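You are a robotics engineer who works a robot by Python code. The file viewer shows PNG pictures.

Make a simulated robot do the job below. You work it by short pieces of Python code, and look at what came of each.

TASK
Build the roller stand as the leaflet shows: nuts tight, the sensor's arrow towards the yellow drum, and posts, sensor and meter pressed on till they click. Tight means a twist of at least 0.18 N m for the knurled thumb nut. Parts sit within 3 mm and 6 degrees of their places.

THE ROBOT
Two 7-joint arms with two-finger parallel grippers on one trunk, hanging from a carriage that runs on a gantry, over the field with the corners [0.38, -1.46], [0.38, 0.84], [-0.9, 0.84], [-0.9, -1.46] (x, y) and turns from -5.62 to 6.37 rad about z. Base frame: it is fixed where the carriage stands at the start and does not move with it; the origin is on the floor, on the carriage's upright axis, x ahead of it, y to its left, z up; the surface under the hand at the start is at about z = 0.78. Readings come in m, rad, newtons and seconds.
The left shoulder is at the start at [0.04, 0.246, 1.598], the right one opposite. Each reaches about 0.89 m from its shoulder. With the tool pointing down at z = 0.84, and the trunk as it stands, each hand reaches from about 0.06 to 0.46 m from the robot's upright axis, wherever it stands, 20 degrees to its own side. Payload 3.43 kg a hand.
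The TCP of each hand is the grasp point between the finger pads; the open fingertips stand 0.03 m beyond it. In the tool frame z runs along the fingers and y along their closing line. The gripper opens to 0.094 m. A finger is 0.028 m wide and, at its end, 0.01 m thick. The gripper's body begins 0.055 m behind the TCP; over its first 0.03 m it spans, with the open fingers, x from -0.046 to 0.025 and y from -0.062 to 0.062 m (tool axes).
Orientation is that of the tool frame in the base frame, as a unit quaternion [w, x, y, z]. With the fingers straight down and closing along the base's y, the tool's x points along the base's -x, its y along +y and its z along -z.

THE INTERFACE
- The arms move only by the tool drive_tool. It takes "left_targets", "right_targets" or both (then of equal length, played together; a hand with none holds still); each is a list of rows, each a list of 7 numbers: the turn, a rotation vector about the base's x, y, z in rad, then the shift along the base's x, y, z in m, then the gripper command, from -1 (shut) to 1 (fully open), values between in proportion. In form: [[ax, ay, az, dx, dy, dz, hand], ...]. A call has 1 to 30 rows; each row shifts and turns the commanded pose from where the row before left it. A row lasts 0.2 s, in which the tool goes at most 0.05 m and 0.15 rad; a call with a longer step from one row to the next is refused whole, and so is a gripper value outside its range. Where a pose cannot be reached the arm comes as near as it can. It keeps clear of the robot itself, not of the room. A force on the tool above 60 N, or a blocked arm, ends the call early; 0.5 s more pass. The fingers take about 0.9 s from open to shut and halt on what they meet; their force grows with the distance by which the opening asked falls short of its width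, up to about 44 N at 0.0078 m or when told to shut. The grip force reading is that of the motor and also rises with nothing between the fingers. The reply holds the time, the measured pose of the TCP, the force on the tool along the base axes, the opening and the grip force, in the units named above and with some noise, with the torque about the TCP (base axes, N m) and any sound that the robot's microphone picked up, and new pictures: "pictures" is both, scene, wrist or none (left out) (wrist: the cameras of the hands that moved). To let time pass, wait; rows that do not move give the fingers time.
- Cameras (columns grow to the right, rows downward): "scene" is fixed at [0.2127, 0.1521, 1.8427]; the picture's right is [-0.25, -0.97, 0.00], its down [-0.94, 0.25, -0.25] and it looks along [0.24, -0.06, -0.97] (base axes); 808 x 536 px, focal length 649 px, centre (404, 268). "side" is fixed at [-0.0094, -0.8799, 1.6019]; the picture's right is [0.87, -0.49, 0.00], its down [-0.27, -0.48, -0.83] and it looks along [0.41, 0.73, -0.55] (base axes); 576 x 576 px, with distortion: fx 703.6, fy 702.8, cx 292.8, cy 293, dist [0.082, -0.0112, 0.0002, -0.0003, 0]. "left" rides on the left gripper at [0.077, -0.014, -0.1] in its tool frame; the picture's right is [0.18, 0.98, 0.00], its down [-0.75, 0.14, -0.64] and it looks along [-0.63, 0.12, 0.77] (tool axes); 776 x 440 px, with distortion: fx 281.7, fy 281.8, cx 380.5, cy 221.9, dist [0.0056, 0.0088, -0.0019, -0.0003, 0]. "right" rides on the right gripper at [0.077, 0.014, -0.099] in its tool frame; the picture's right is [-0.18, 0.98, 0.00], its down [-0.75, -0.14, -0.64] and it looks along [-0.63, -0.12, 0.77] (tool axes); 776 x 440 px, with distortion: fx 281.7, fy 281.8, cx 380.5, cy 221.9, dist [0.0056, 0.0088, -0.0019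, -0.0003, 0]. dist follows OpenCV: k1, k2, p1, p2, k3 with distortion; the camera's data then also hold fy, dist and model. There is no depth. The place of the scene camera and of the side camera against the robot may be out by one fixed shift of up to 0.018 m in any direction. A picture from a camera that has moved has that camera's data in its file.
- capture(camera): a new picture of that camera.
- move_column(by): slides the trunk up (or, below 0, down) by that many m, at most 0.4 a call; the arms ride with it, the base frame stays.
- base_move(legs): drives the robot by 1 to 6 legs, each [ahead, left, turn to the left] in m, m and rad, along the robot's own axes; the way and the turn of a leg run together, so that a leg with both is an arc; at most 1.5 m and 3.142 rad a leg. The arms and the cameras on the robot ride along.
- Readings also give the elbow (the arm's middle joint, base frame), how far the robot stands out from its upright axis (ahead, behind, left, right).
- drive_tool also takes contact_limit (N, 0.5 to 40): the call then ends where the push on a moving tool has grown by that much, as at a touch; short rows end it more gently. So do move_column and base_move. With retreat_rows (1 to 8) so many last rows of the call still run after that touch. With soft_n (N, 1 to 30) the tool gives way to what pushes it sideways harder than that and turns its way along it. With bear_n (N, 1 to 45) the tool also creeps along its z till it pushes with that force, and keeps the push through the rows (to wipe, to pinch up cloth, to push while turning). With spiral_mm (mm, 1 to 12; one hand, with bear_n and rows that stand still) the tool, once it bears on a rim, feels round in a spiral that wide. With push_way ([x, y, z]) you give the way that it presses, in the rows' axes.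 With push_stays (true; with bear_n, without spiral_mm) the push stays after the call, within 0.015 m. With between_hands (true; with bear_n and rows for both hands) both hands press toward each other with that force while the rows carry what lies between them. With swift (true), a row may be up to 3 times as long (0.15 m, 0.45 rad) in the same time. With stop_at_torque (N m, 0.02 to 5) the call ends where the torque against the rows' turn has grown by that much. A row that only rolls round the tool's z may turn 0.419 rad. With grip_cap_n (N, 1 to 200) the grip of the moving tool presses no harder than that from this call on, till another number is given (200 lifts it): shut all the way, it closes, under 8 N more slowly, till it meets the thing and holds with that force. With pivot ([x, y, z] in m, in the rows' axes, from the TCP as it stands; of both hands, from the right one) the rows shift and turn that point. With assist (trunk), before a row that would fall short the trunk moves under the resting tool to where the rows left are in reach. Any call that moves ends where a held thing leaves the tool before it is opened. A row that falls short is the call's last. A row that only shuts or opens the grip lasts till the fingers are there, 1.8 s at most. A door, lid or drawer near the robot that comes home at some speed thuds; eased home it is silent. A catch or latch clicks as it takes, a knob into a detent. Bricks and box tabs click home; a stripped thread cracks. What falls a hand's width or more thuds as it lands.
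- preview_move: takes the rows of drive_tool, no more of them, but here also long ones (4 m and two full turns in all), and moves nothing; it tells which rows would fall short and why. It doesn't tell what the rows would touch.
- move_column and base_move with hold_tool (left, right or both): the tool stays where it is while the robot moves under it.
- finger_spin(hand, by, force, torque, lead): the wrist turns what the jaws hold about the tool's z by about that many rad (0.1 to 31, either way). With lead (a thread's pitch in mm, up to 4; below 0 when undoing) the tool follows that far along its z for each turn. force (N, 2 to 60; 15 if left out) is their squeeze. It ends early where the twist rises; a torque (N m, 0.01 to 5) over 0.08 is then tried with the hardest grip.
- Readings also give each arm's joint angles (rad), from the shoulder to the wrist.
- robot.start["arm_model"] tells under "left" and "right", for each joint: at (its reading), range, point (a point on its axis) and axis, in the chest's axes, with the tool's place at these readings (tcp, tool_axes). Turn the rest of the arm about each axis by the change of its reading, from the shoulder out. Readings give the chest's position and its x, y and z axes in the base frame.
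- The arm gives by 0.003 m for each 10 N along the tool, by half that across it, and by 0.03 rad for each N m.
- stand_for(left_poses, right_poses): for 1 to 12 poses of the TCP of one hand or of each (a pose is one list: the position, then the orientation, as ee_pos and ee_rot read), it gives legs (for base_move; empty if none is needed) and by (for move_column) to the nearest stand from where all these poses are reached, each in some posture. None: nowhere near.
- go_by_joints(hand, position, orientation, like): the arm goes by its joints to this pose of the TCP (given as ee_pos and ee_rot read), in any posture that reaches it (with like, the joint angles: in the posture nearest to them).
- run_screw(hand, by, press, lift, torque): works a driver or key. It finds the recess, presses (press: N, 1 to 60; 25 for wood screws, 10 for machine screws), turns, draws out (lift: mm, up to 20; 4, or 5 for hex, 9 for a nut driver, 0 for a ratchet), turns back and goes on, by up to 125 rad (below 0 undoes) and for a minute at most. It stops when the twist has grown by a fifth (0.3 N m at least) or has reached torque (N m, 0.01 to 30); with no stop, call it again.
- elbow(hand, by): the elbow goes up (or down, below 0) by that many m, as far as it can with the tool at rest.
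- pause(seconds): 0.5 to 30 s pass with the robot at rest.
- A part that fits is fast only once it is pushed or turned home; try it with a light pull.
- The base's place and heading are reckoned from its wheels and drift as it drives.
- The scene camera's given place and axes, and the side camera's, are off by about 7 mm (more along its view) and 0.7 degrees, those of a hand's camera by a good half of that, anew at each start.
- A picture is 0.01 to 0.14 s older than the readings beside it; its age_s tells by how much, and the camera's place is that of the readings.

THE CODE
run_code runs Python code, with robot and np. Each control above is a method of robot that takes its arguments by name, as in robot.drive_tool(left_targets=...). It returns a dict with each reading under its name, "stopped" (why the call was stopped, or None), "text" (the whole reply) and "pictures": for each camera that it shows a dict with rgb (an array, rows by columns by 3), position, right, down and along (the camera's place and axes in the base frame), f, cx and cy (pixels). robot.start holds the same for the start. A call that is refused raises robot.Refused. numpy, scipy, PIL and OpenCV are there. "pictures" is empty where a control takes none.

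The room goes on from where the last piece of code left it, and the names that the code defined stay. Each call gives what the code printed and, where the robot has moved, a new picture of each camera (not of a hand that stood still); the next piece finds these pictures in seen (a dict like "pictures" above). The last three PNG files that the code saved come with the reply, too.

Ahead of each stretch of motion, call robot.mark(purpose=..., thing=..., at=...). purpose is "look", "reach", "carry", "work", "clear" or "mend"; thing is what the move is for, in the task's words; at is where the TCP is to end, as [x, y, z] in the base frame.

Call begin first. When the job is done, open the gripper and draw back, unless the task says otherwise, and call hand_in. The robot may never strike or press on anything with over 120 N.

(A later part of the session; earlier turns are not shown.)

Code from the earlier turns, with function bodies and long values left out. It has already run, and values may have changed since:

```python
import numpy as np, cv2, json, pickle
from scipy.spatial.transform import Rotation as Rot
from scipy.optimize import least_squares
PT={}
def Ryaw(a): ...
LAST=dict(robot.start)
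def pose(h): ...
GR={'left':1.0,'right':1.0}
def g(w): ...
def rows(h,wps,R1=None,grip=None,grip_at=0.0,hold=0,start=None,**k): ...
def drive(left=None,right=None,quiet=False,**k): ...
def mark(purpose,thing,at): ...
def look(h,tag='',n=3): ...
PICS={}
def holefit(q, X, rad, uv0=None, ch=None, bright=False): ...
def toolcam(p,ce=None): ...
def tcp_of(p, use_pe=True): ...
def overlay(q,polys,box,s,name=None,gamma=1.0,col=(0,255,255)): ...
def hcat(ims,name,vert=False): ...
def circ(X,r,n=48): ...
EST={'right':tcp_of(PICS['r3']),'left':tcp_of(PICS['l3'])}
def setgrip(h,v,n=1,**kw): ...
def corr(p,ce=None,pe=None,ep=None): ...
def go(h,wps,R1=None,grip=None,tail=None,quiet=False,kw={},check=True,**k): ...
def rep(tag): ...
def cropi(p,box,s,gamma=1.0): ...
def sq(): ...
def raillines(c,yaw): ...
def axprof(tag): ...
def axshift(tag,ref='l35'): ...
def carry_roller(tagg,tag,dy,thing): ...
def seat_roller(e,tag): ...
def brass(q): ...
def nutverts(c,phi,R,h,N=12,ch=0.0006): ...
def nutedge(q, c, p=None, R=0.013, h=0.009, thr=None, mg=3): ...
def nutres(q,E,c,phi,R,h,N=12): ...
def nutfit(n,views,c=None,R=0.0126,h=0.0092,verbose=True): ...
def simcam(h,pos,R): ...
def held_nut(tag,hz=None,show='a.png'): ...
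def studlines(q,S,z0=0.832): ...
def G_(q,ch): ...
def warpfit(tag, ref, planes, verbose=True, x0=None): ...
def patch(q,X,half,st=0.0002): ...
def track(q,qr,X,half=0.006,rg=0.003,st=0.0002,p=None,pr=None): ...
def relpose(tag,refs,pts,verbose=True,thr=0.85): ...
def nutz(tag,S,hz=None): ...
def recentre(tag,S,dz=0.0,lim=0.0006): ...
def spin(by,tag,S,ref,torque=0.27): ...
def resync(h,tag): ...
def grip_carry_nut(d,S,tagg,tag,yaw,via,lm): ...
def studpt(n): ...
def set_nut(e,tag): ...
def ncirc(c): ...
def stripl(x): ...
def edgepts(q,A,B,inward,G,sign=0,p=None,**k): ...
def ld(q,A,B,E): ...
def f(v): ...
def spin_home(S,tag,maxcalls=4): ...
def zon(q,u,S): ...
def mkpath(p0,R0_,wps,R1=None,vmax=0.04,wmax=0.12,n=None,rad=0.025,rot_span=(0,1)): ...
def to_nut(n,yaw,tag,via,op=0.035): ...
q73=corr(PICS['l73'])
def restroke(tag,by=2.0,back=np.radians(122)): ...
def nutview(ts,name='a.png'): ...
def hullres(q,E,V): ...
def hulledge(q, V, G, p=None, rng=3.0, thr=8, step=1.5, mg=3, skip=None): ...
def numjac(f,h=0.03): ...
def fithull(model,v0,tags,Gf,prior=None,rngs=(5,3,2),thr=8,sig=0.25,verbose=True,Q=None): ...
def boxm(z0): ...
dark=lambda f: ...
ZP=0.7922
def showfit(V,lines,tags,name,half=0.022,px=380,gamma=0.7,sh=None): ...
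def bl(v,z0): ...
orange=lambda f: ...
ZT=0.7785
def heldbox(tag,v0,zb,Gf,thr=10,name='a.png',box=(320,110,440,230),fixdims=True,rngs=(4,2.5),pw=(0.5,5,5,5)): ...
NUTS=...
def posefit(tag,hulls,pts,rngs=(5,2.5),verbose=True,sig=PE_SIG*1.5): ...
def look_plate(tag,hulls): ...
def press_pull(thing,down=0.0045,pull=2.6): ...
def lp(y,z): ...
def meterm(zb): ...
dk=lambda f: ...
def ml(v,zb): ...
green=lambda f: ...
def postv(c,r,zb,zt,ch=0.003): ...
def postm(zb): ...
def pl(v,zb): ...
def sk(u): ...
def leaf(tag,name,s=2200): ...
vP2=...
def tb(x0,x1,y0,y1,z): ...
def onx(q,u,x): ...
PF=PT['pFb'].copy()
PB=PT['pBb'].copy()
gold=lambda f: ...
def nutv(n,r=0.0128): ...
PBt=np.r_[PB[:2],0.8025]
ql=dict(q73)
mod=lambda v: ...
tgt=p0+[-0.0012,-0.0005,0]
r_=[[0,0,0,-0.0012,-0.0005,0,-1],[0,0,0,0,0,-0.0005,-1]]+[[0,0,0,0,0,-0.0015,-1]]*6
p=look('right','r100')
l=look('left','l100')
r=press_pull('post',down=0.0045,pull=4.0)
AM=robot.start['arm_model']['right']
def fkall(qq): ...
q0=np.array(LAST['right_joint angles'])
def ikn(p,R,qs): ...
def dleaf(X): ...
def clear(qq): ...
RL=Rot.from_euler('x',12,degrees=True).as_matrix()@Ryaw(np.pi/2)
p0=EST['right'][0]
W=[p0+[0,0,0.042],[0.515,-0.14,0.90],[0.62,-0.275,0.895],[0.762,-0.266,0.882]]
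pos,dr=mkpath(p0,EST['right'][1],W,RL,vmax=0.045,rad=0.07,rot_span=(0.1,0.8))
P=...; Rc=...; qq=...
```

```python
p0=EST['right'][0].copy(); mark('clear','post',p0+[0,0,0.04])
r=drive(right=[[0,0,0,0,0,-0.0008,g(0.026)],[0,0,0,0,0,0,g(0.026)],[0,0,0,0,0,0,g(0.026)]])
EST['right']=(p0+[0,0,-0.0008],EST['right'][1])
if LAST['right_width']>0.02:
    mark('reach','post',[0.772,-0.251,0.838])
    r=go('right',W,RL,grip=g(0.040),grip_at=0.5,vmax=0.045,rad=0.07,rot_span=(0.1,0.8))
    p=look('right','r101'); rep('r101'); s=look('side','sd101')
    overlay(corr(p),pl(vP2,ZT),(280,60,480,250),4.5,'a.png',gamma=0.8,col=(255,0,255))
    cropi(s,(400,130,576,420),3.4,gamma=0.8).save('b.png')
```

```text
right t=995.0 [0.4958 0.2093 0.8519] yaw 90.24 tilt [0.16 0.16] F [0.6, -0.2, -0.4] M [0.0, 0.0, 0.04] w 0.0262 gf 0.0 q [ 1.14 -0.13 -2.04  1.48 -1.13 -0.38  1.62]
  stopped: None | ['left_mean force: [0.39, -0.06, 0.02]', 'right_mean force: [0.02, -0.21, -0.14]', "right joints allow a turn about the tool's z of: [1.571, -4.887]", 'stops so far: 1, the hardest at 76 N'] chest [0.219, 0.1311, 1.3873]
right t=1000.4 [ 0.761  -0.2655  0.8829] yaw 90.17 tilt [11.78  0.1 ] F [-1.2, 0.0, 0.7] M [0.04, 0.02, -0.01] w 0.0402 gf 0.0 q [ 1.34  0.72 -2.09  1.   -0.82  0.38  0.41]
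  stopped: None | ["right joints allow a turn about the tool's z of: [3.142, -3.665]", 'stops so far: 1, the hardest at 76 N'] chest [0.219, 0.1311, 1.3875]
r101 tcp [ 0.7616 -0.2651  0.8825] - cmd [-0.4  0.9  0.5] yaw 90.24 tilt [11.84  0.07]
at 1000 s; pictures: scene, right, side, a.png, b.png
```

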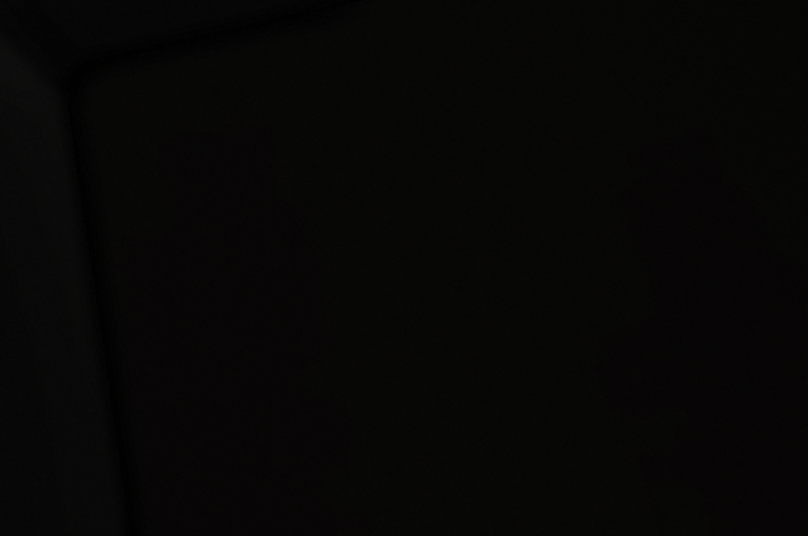

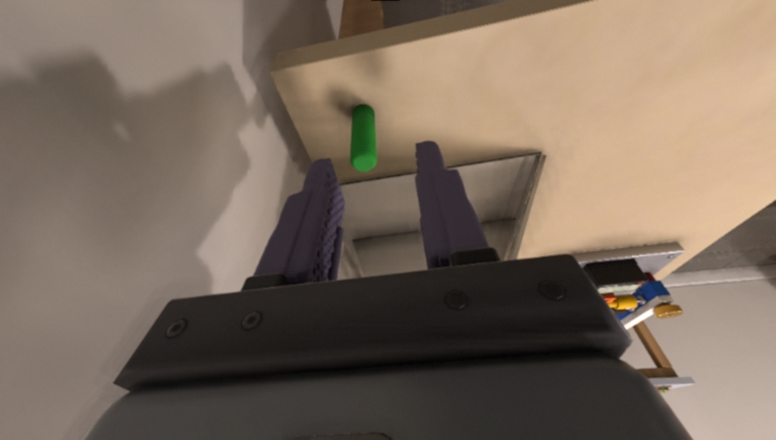

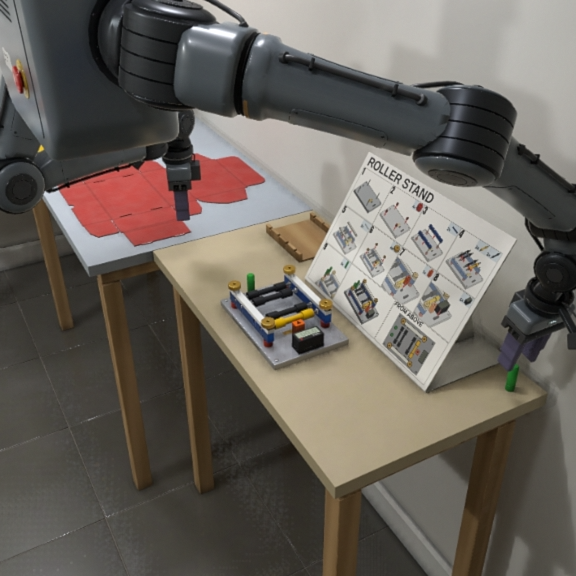

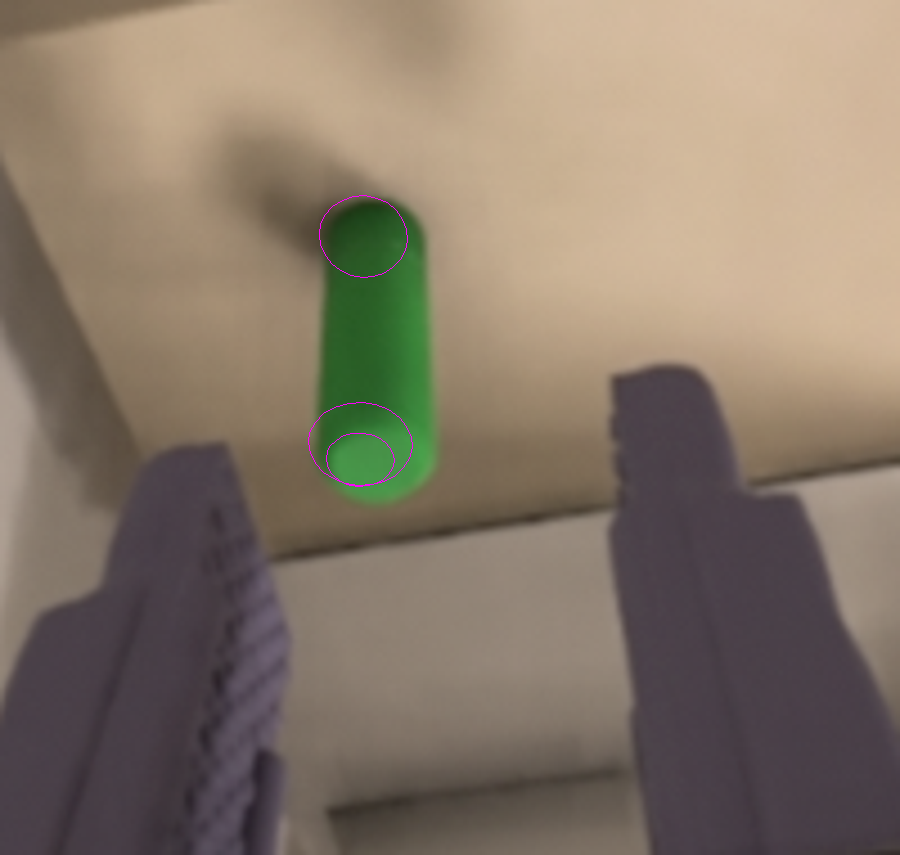

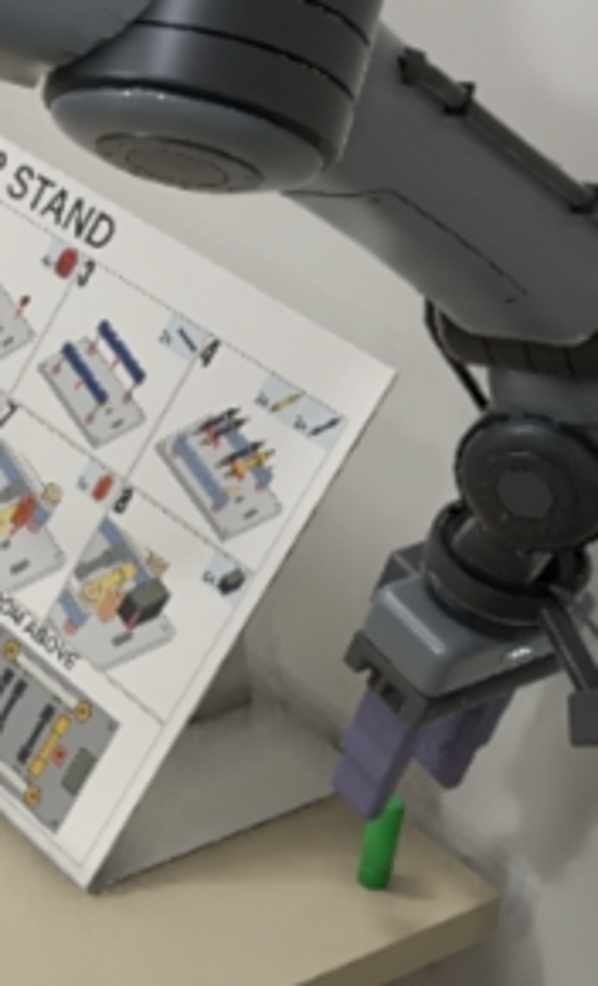

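```python
p=PICS['r101']; tp,Rt=tcp_of(p)
v2,_=fithull(postm(ZT),[770.5,-250,7.4,831],['r101'],green,prior=lambda v:np.array([(v[2]-7.4)*0.3]),sig=0.01,rngs=(5,3,2.5))
print('rel',(v2[:2]-tp[:2]*1e3).round(2),'height',v2[3]-ZT*1e3)
overlay(corr(p),pl(v2,ZT),(330,90,400,180),9,'a.png',gamma=0.8,col=(255,0,255))
```

```text
[ 771.05 -248.97    7.52  831.48] [('r101', 86, [0.0, 0.0], 0.12)]
rel [ 9.47 16.08] height 52.976289558878534
at 1000 s; pictures: a.png
```

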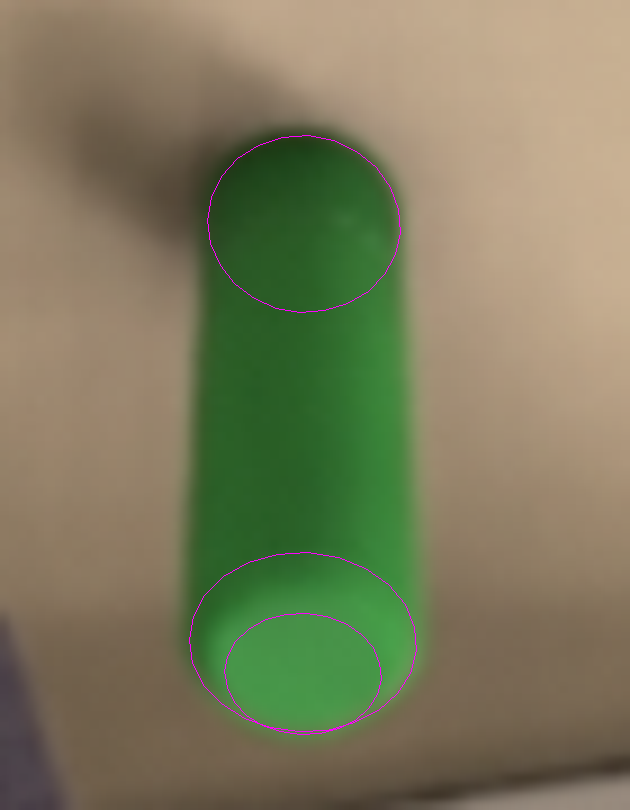

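```python
p0=EST['right'][0]; tgt=p0+[0.0090,0.0161-0.0037,0]; tgt[2]=0.8365
mark('reach','post',tgt)
r=go('right',[[tgt[0],tgt[1]-0.005,0.868],tgt],grip=g(0.028),grip_at=0.5,vmax=0.014,rad=0.008,kw=dict(contact_limit=8))
if r['stopped'] is None:
    p=look('right','r102'); tp,Rt=tcp_of(p)
    v2b,_=fithull(postm(ZT),v2,['r102'],green,prior=lambda v:np.array([(v[2]-7.45)*0.5,(v[3]-831)*0.5]),sig=0.01,rngs=(4,3,2.5)); rel=v2b[:2]-tp[:2]*1e3; print('rel',rel.round(2))
    if abs(rel[0]-0.3)<1.2 and abs(rel[1]-3.7)<3:
        r=setgrip('right',-1); p=look('right','r103')
    cropi(p,(300,90,450,230),5,gamma=0.8).save('a.png')
```

```text
right t=1003.1 [ 0.7712 -0.2533  0.8366] yaw 90.17 tilt [11.78  0.1 ] F [-0.2, 0.0, 0.3] M [0.04, 0.01, 0.01] w 0.0284 gf 0.1 q [ 1.23  0.59 -2.09  0.78 -0.76  0.44  0.39]
  stopped: None | ["right joints allow a turn about the tool's z of: [6.283, -3.665]", 'stops so far: 1, the hardest at 76 N'] chest [0.219, 0.1312, 1.3875]
[ 772.45 -250.41    7.19  831.99] [('r102', 114, [0.0, -0.0], 0.16)]
rel [0.21 3.06]
right t=1003.8 [ 0.7712 -0.2533  0.8367] yaw 90.17 tilt [11.78  0.1 ] F [0.3, -0.7, 0.4] M [-0.03, 0.04, -0.02] w 0.0142 gf 44.0 q [ 1.23  0.59 -2.09  0.78 -0.76  0.44  0.39]
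  stopped: None | ['left_mean force: [-0.14, 0.27, 0.09]', 'right_mean force: [-0.06, -0.03, 0.02]', "right joints allow a turn about the tool's z of: [6.283, -3.665]", 'stops so far: 1, the hardest at 76 N'] chest [0.219, 0.1311, 1.3875]
at 1004 s; pictures: scene, right, side, a.png
```

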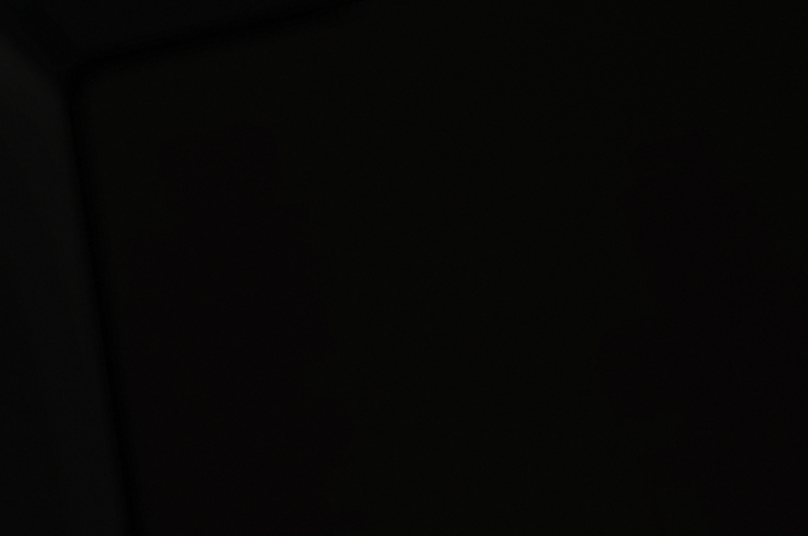

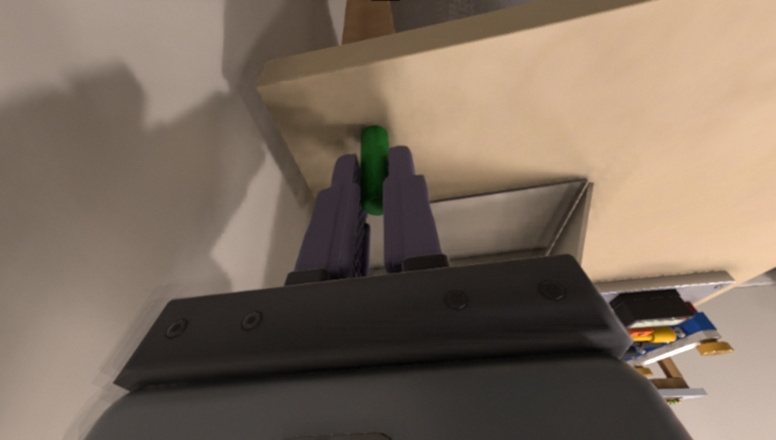

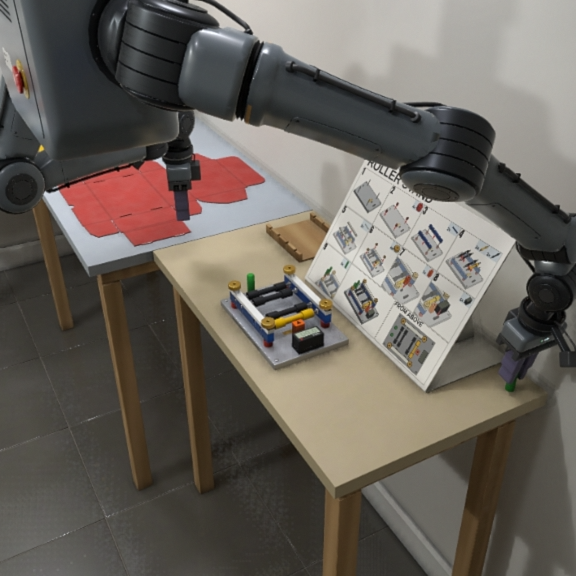

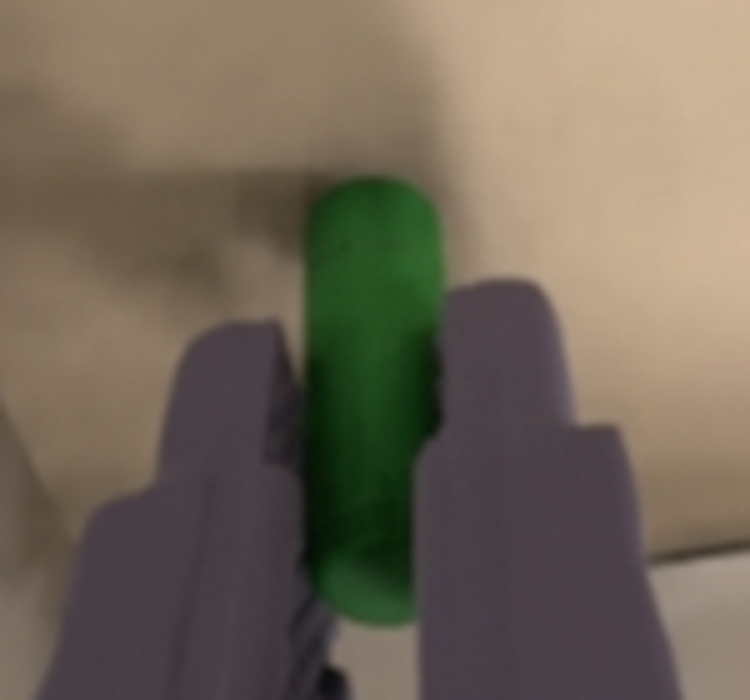

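```python
def levcam(p,Rg):
    q=toolcam(p); q2=dict(q)
    for k in('position','right','down','along'): q2[k]=Rg@q[k]
    return q2
p=PICS['r103']; RG2=(Rot.from_matrix([tcp_of(PICS['r102'])[1],tcp_of(PICS['r103'])[1],pose('right')[1]]).mean()).as_matrix(); zb2=ZT-0.8367
vH2,_=fithull(postm(zb2),[0.3,3,7.5,(zb2+0.0525)*1e3],['r103'],green,prior=lambda v:np.array([(v[2]-7.45)*1,(v[3]-(zb2+0.0525)*1e3)*0.5]),sig=0.01,Q={'r103':levcam(p,RG2)},rngs=(4,2.5))
p0=EST['right'][0]; hov=np.array([PB[0]-vH2[0]*1e-3+0.0003,PB[1]-vH2[1]*1e-3,0.869]); print(hov)
mark('carry','post',[hov[0],hov[1],ZP-zb2])
W2=[p0+[0,-0.002,0.028],[0.735,-0.277,0.888],[0.62,-0.277,0.903],[0.533,-0.14,0.912],[hov[0],hov[1],0.912],hov]
r_=rows('right',W2,start=EST['right'],vmax=0.047,rad=0.035); print(len(r_),robot.preview_move(right_targets=r_)['text'] if len(r_)<=30 else '')
pos,dr=mkpath(p0,EST['right'][1],W2,None,vmax=0.047,rad=0.035); qq=np.array(LAST['right_joint angles'])
for i,x in enumerate(list(pos)+[hov-[0,0,0.02]]):
    qq=ikn(x,EST['right'][1],qq); c_,P=clear(qq)
    if i%2==0 or i>len(pos)-3: print(i,x.round(3),qq.round(2),min(v[0] for v in c_.values()),min(v[1] for v in c_.values()))
```

```text
[ 0.14  3.58  7.36 -5.36] [('r103', 36, [0.0, -0.0], 0.14)]
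[0.53330889 0.20653889 0.869     ]
25 every row is in reach
0 [ 0.771 -0.254  0.841] [ 1.24  0.6  -2.09  0.8  -0.77  0.44  0.4 ] 31 9
2 [ 0.766 -0.259  0.865] [ 1.29  0.68 -2.08  0.93 -0.8   0.39  0.4 ] 32 14
4 [ 0.731 -0.274  0.886] [ 1.35  0.84 -2.07  1.16 -0.82  0.3   0.41] 48 49
6 [ 0.67  -0.277  0.896] [ 1.38  1.03 -2.07  1.45 -0.82  0.17  0.45] 54 110
8 [ 0.604 -0.252  0.905] [ 1.39  1.17 -2.08  1.73 -0.8   0.01  0.51] 83 177
10 [ 0.559 -0.181  0.909] [ 1.36  1.16 -2.08  1.96 -0.79 -0.17  0.68] 115 211
12 [ 0.533 -0.099  0.912] [ 1.31  1.01 -2.06  2.08 -0.8  -0.33  0.9 ] 137 221
14 [ 0.533 -0.013  0.912] [ 1.28  0.76 -2.01  2.06 -0.87 -0.4   1.14] 137 209
16 [0.533 0.067 0.912] [ 1.25  0.51 -1.96  1.98 -0.94 -0.43  1.33] 137 201
18 [0.533 0.136 0.912] [ 1.23  0.31 -1.91  1.86 -1.   -0.42  1.44] 137 185
20 [0.533 0.189 0.91 ] [ 1.21  0.15 -1.89  1.74 -1.03 -0.41  1.49] 136 182
22 [0.533 0.207 0.884] [ 1.16  0.09 -1.92  1.63 -0.98 -0.41  1.44] 123 187
23 [0.533 0.207 0.874] [ 1.15  0.09 -1.93  1.61 -0.96 -0.41  1.42] 118 189
24 [0.533 0.207 0.869] [ 1.14  0.09 -1.94  1.59 -0.95 -0.41  1.41] 116 190
25 [0.533 0.207 0.849] [ 1.11  0.07 -1.96  1.54 -0.9  -0.41  1.36] 106 193
at 1004 s; pictures: scene, side
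```

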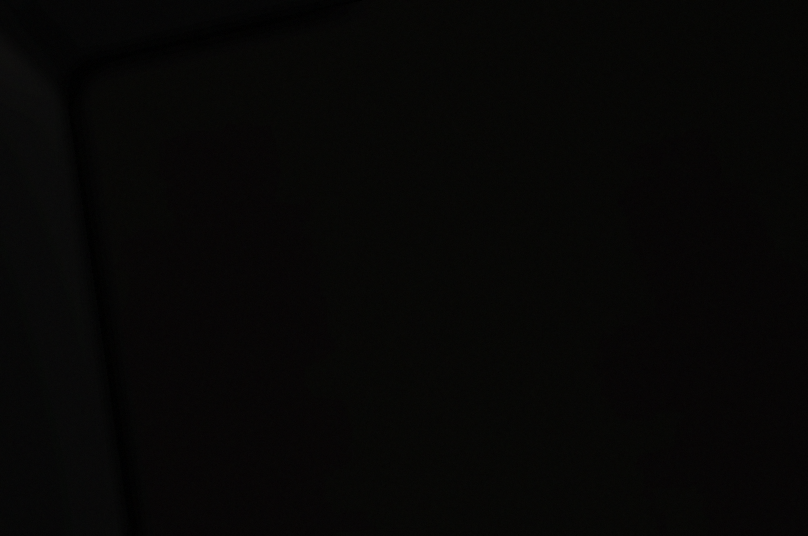

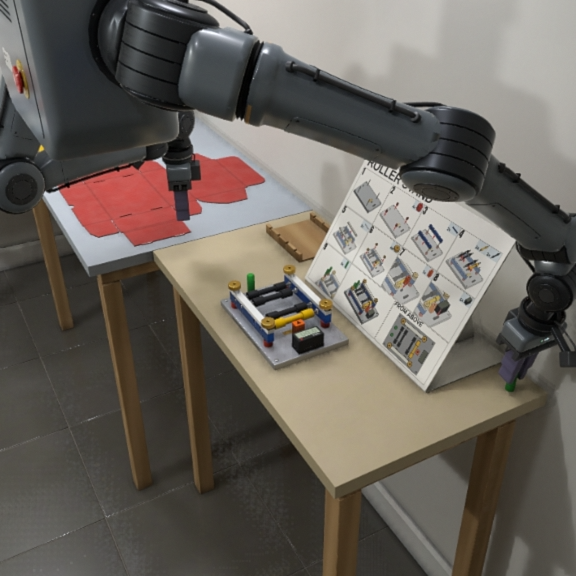

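```python
r=go('right',W2,vmax=0.047,rad=0.03)
p=look('right','r104'); l=look('left','l104'); rep('r104')
q=corr(p); pins=[circ(PB,0.003),circ(PBt,0.003)]
overlay(q,pins+pl([PF[0]*1e3,PF[1]*1e3,7.5,ZP*1e3+52.5],ZP)+[circ(PT['scBL'],0.0035)]+[circ(NUTS[n],0.0027) for n in('FL','BL')],(240,60,560,220),3.4,'a.png',gamma=0.8,col=(255,0,255))
ql=dict(q73); ql['rgb']=l['rgb']; tp,Rt=pose('right')
overlay(ql,pins+[circ(PF,0.0075),circ(np.r_[PB[:2],tp[2]+zb2],0.0075)],(70,190,190,290),8,'b.png',gamma=0.8,col=(255,0,255))
```

```text
right t=1009.3 [0.533  0.2075 0.8698] yaw 90.17 tilt [11.78  0.1 ] F [0.3, -0.2, -0.2] M [-0.02, 0.0, -0.01] w 0.0142 gf 43.9 q [ 1.16  0.08 -1.95  1.6  -0.94 -0.4   1.42]
  stopped: None | ["right joints allow a turn about the tool's z of: [4.363, -4.887]", 'stops so far: 1, the hardest at 76 N'] chest [0.2193, 0.1304, 1.3865]
r104 tcp [0.5334 0.2077 0.8694] - cmd [0.1 1.1 0.4] yaw 90.24 tilt [11.86  0.13]
Traceback (most recent call last):
  File "code172", line 4, in <module>
    overlay(q,pins+pl([PF[0]*1e3,PF[1]*1e3,7.5,ZP*1e3+52.5],ZP)+[circ(PT['scBL'],0.0035)]+[circ(NUTS[n],0.0027) for n in('FL','BL')],(240,60,560,220),3.4,'a.png',gamma=0.8,col=(255,0,255))
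                   ~~^^^^^^^^^^^^^^^^^^^^^^^^^^^^^^^^^^^^^^^^^^
  File "code143", line 8, in pl
    def pl(v,zb): V=postm(zb)(v); return [V[:25],V[25:50],V[50:]]
                    ~~~~~~~~~^^^
  File "code143", line 7, in <lambda>
    def postm(zb): return lambda v:postv(v[:2]*1e-3,v[2]*1e-3,zb,v[3]*1e-3)
                                         ~~~~~^~~~~
TypeError: can't multiply sequence by non-int of type 'float'
at 1009 s; pictures: scene, right, side
```

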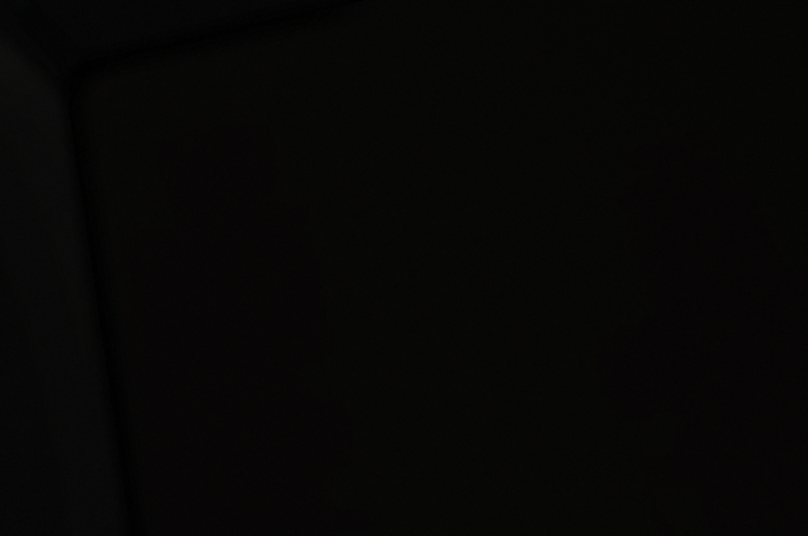

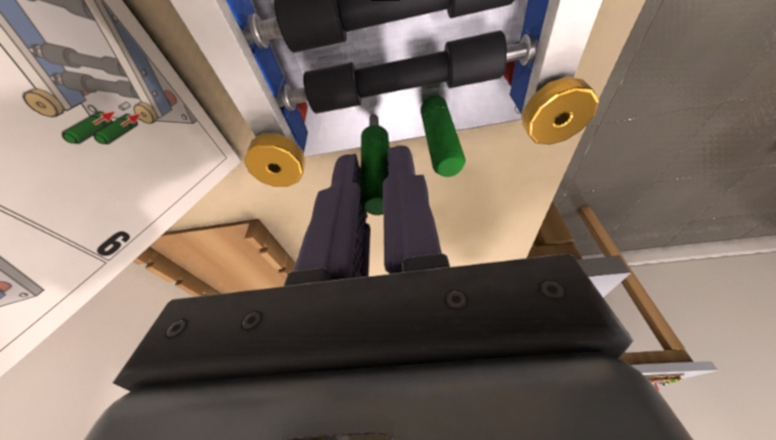

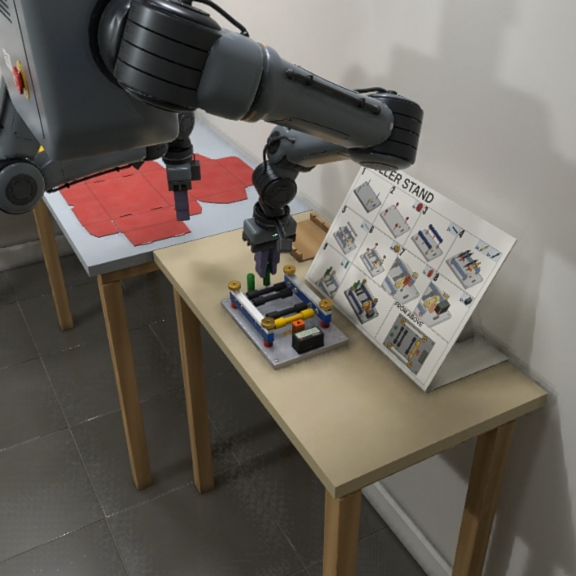

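```python
p=PICS['r104']; q=corr(p); vF=np.array([PF[0]*1e3,PF[1]*1e3,7.45,ZP*1e3+52.6])
hF=holefit(q,NUTS['FL'],0.0029,ch=0); hB=holefit(q,NUTS['BL'],0.0027,ch=0); print(hF,hB)
pinv=np.vstack([circ(PB,0.003,25),circ(PBt,0.003,25)])
q=posefit('r104',[(postm(ZP)(vF),green,lambda u:u[1]<104),(pinv,dk,lambda u:u[1]>121)],[(NUTS['FL'],hF[0],0.7),(NUTS['BL'],hB[0],0.7)],rngs=(3,2)); tp,Rt=rep('r104')
vH2b,_=fithull(postm(zb2),vH2,['r104'],green,prior=lambda v:np.array([(v[2]-7.45)*1,(v[3]-(zb2+0.0526)*1e3)*0.5]),sig=0.01,Q={'r104':levcam(p,RG2)},rngs=(3,2.5))
c=tp+Rt@RG2.T@np.array([0.00025,vH2b[1]*1e-3,zb2]); print('foot',c.round(4),'err',((c-PB)*1e3).round(2))
overlay(q,[circ(PB,0.003),circ(c,0.0075),np.array([c,[c[0],c[1],ZP]])]+pl(vF,ZP),(345,85,475,185),8,'a.png',gamma=0.8,col=(255,0,255))
ql=dict(q73); ql['rgb']=PICS['l104']['rgb']
overlay(ql,[circ(PB,0.003),circ(PF,0.0075),circ(c,0.0075),np.array([c,[c[0],c[1],ZP]])],(100,190,190,280),10,'b.png',gamma=0.8,col=(255,0,255))
```

```text
(array([561.99841353, 118.93848487]), array([0.45386441, 0.19333029, 0.847     ]), np.float64(0.0027327651839942685), np.float64(7.341980638836309)) (array([274.39507822, 168.18427628]), array([0.57771489, 0.19357909, 0.847     ]), np.float64(0.0026816668168961107), np.float64(7.189240236587006))
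r104 pe [-1.89 -1.28  0.67 -0.2  -1.45 -0.05] [(90, 0.39), (12, 0.49)] [[0.2, 1.4], [0.3, 0.4]]
r104 tcp [0.533  0.2061 0.8692] - cmd [-0.3 -0.4  0.2] yaw 90.32 tilt [11.76  0.18]
[ 0.18  3.49  6.98 -5.42] [('r104', 37, [0.0, -0.0], 0.12)]
foot [0.5332 0.2095 0.811 ] err [ 0.09 -0.57 18.66]
at 1009 s; pictures: a.png, b.png
```

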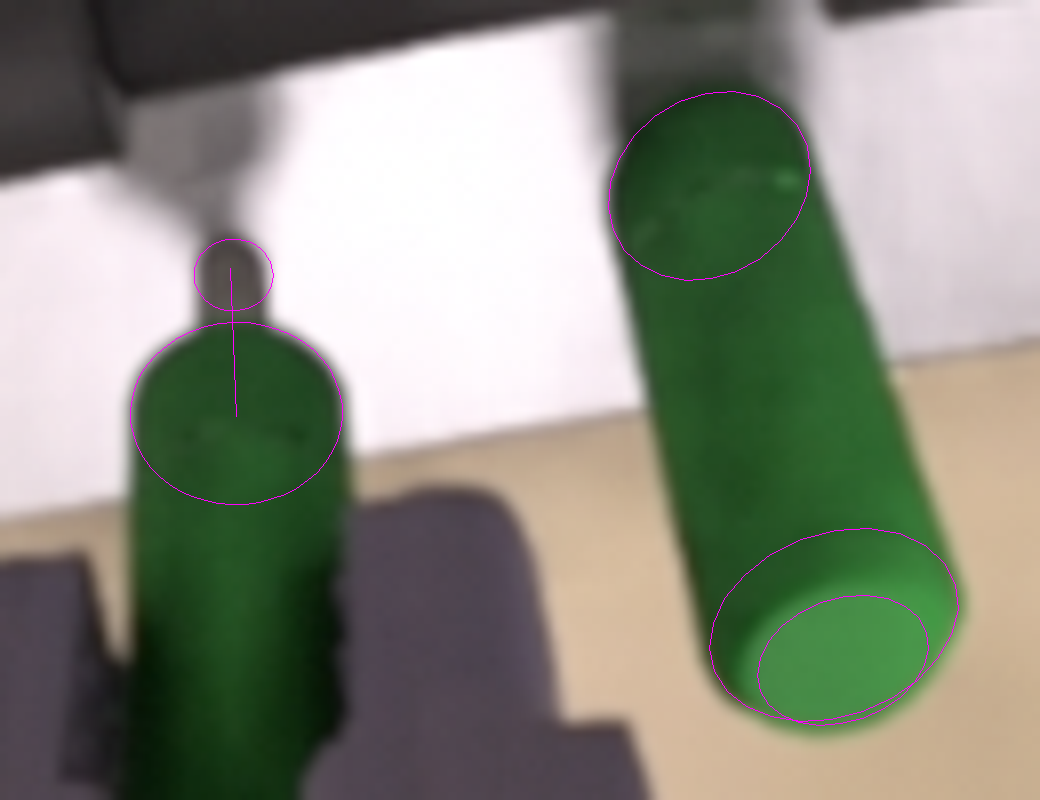

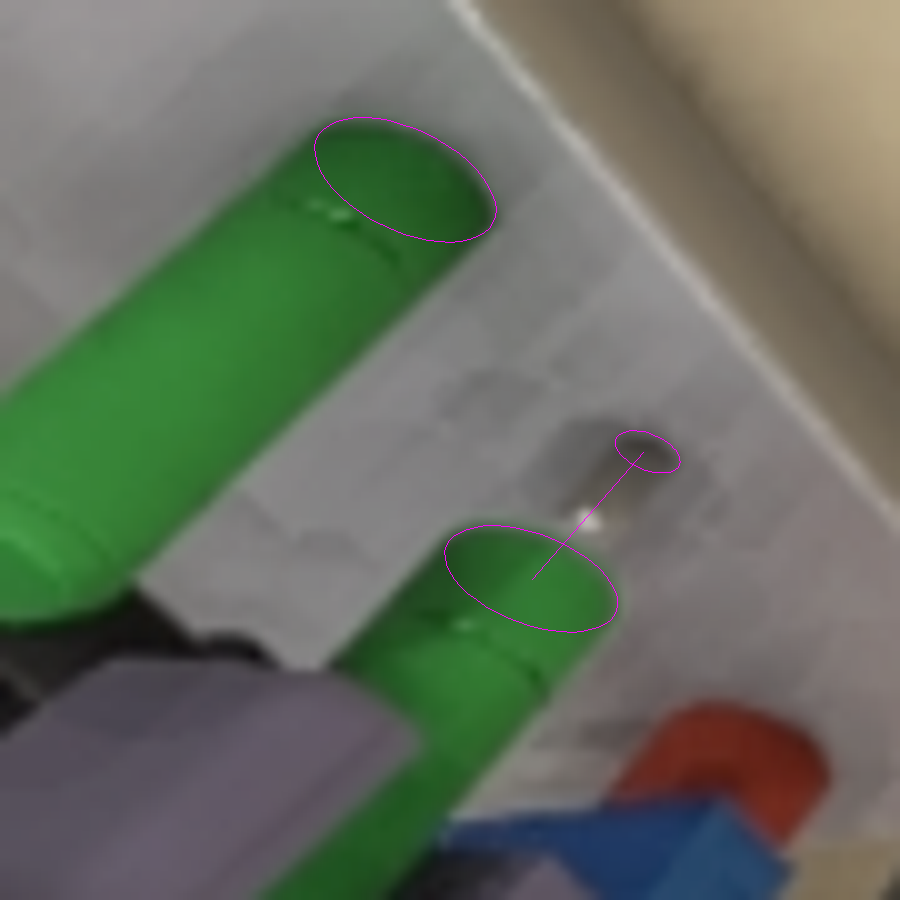

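```python
p0=EST['right'][0]; tgt=p0+[0,0.0003,0]
mark('carry','post',[tgt[0],tgt[1],0.8500])
r_=[[0,0,0,0,0.0003,-0.003,-1],[0,0,0,0,0,-0.0025,-1]]+[[0,0,0,0,0,-0.0015,-1]]*9
tgt[2]=p0[2]+sum(x[5] for x in r_); print(tgt)
r=drive(right=r_,contact_limit=7)
EST['right']=(np.array([tgt[0],tgt[1],tgt[2] if r['stopped'] is None else pose('right')[0][2]]),EST['right'][1])
p=look('right','r105'); l=look('left','l105')
hcat([cropi(p,(330,90,480,220),4,gamma=0.8),cropi(l,(60,170,210,300),4,gamma=0.8)],'a.png')
```

```text
[0.53330889 0.20683889 0.85      ]
right t=1011.8 [0.5328 0.2073 0.852 ] yaw 90.16 tilt [11.86  0.02] F [-0.3, -0.2, 3.0] M [-0.02, 0.02, 0.0] w 0.0142 gf 44.2 q [ 1.12  0.07 -1.97  1.55 -0.91 -0.4   1.38]
  stopped: None | ["right joints allow a turn about the tool's z of: [4.189, -4.887]", 'stops so far: 1, the hardest at 76 N'] chest [0.2193, 0.1303, 1.3866]
at 1012 s; pictures: scene, right, side, a.png
```

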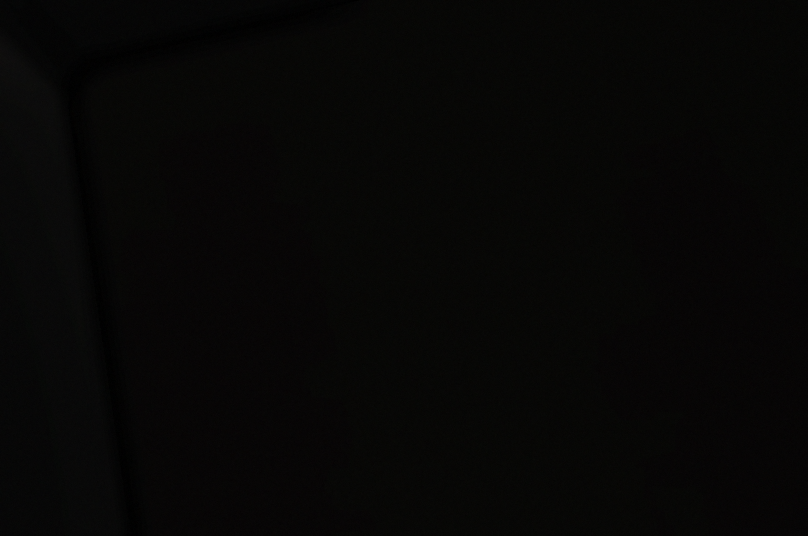

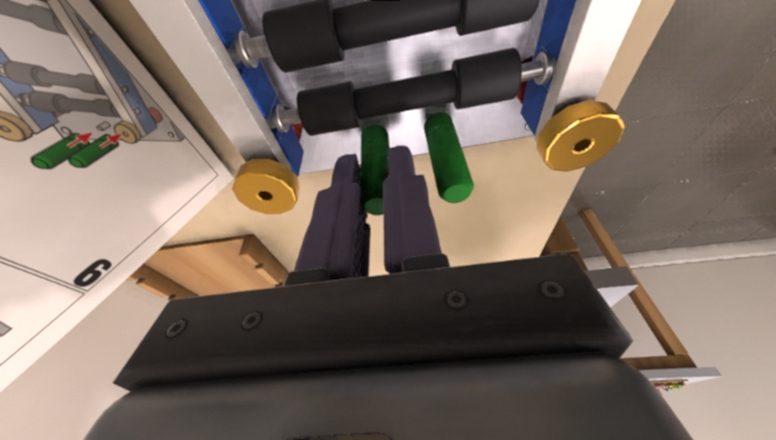

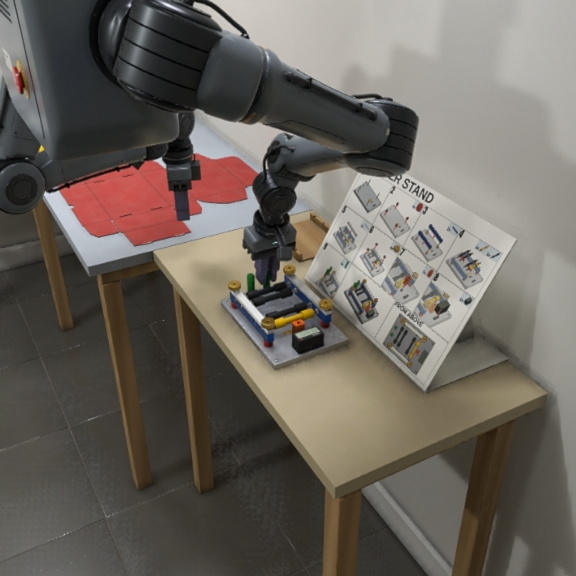

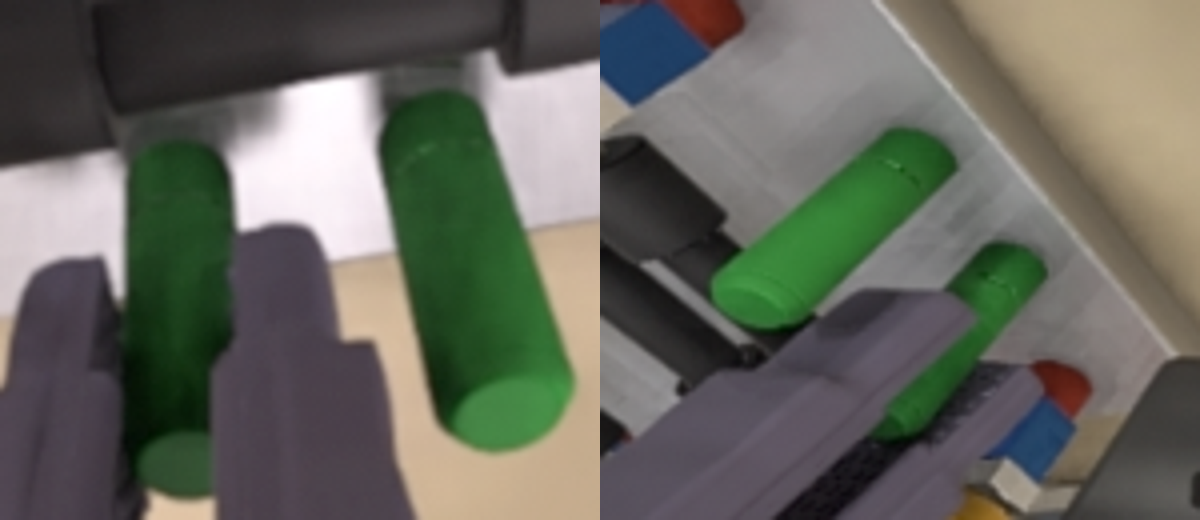

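```python
mark('work','post',EST['right'][0])
r=drive(right=[[0,0,0,0,0,-0.0015,-1]]*3+[[0,0,0,0,0,0,-1]]*3)
EST['right']=(EST['right'][0]-[0,0,0.0045],EST['right'][1])
```

```text
right t=1013.1 [0.5339 0.2076 0.8502] yaw 90.26 tilt [11.85  0.19] F [-1.7, -2.0, 14.3] M [-0.11, 0.03, -0.01] w 0.0142 gf 44.2 q [ 1.12  0.06 -1.97  1.54 -0.91 -0.4   1.38]
  stopped: None | ['left_mean force: [-0.15, -0.2, -0.18]', 'right_mean force: [-1.31, -2.53, 14.73]', "right joints allow a turn about the tool's z of: [4.189, -4.712]", 'heard: snap', 'stops so far: 1, the hardest at 76 N'] chest [0.2195, 0.1301, 1.3866]
at 1013 s; pictures: scene, side
```

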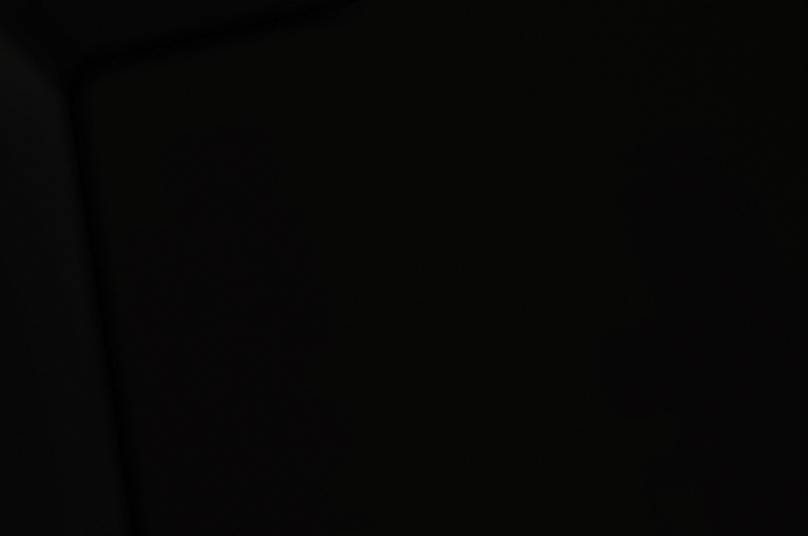

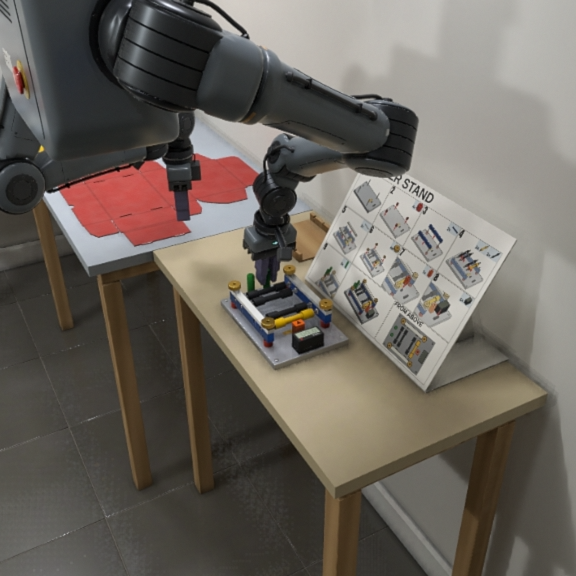

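```python
mark('work','post',EST['right'][0]+[0,0,0.005])
r=drive(right=[[0,0,0,0,0,0.0035,-1],[0,0,0,0,0,0.0022,-1]]+[[0,0,0,0,0,0,-1]]*4)
EST['right']=(EST['right'][0]+[0,0,0.0057],EST['right'][1]); print(EST['right'][0])
```

```text
right t=1014.4 [0.5338 0.2075 0.8502] yaw 90.16 tilt [11.86  0.02] F [3.4, 0.2, -3.4] M [0.01, 0.02, 0.07] w 0.0142 gf 44.3 q [ 1.12  0.07 -1.97  1.54 -0.91 -0.4   1.38]
  stopped: None | ['left_mean force: [0.29, 0.11, -0.14]', 'right_mean force: [2.37, -0.15, -3.47]', "right joints allow a turn about the tool's z of: [4.189, -4.887]", 'stops so far: 1, the hardest at 76 N'] chest [0.2195, 0.1303, 1.3865]
[0.53330889 0.20683889 0.8512    ]
at 1014 s; pictures: scene, side
```

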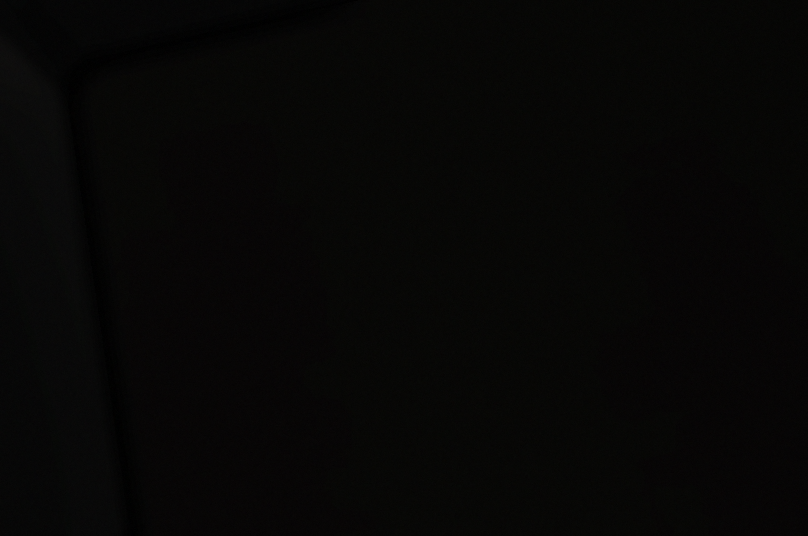

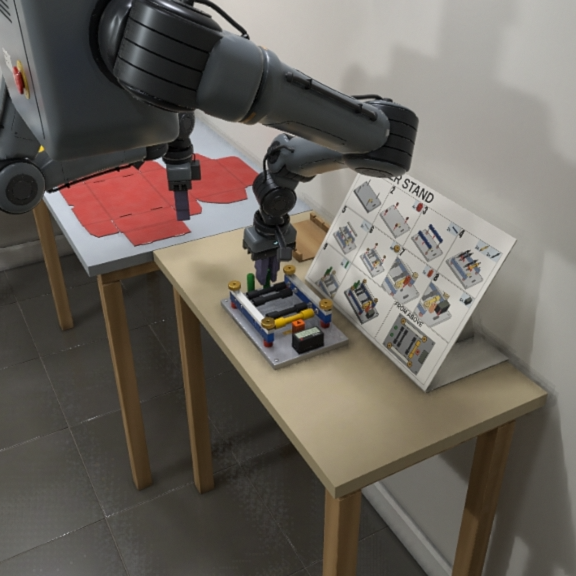

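```python
p0=EST['right'][0].copy(); end=np.array([0.49,0.03,0.98]); mark('clear','post',end)
r=drive(right=[[0,0,0,0,0,-0.001,g(0.024)],[0,0,0,0,0,0,g(0.024)],[0,0,0,0,0,0,g(0.024)]])
EST['right']=(p0+[0,0,-0.001],EST['right'][1])
if LAST['right_width']>0.02:
    r_=rows('right',[p0+[0,-0.004,0.07],end],Ryaw(np.pi/2),grip=1.0,grip_at=0.5,start=EST['right'],vmax=0.04,rot_span=(0.25,1))
    t=robot.preview_move(right_targets=r_)['text']; print(t)
    if t.startswith('every'):
        l_=[[0]*6+[GR['left'] if x[6]<1 else 1.0] for x in r_]
        r=drive(left=l_,right=r_); EST['right']=(end,Ryaw(np.pi/2))
        p=look('right','r106'); l=look('left','l106'); s=look('side','sd106')
        cropi(p,(270,0,490,260),4,gamma=0.85).save('a.png'); cropi(l,(0,110,230,330),4,gamma=0.85).save('b.png'); cropi(s,(210,250,360,380),6,gamma=0.85).save('c.png')
```

```text
right t=1015.4 [0.5322 0.208  0.8519] yaw 90.16 tilt [11.86  0.02] F [-0.7, -0.4, 0.2] M [0.03, 0.0, 0.0] w 0.0244 gf 0.0 q [ 1.12  0.07 -1.97  1.55 -0.91 -0.41  1.38]
  stopped: None | ['left_mean force: [-0.12, 0.05, -0.05]', 'right_mean force: [0.06, 0.07, 0.16]', "right joints allow a turn about the tool's z of: [4.189, -4.887]", 'stops so far: 1, the hardest at 76 N'] chest [0.2192, 0.1304, 1.3866]
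every row is in reach
left t=1018.0 [0.4496 0.4503 0.9099] yaw -19.58 tilt [-0.36 -0.05] F [0.3, 0.5, 0.1] M [0.02, 0.01, 0.0] w 0.0936 gf 0.1 q [-0.56 -0.14  0.25  2.26  0.16 -1.69 -0.79]
right t=1018.0 [0.4899 0.0297 0.981 ] yaw 90.00 tilt [0.24 0.08] F [-0.3, 0.5, 0.9] M [0.0, 0.04, 0.0] w 0.094 gf 0.1 q [ 1.45  0.42 -2.01  2.23 -1.24 -0.38  1.78]
  stopped: None | ["left joints allow a turn about the tool's z of: [0.524, -4.189]", "right joints allow a turn about the tool's z of: [1.222, -4.887]", 'stops so far: 1, the hardest at 76 N'] chest [0.2188, 0.1308, 1.39]
at 1018 s; pictures: scene, right, left, side, a.png, b.png, c.png
```

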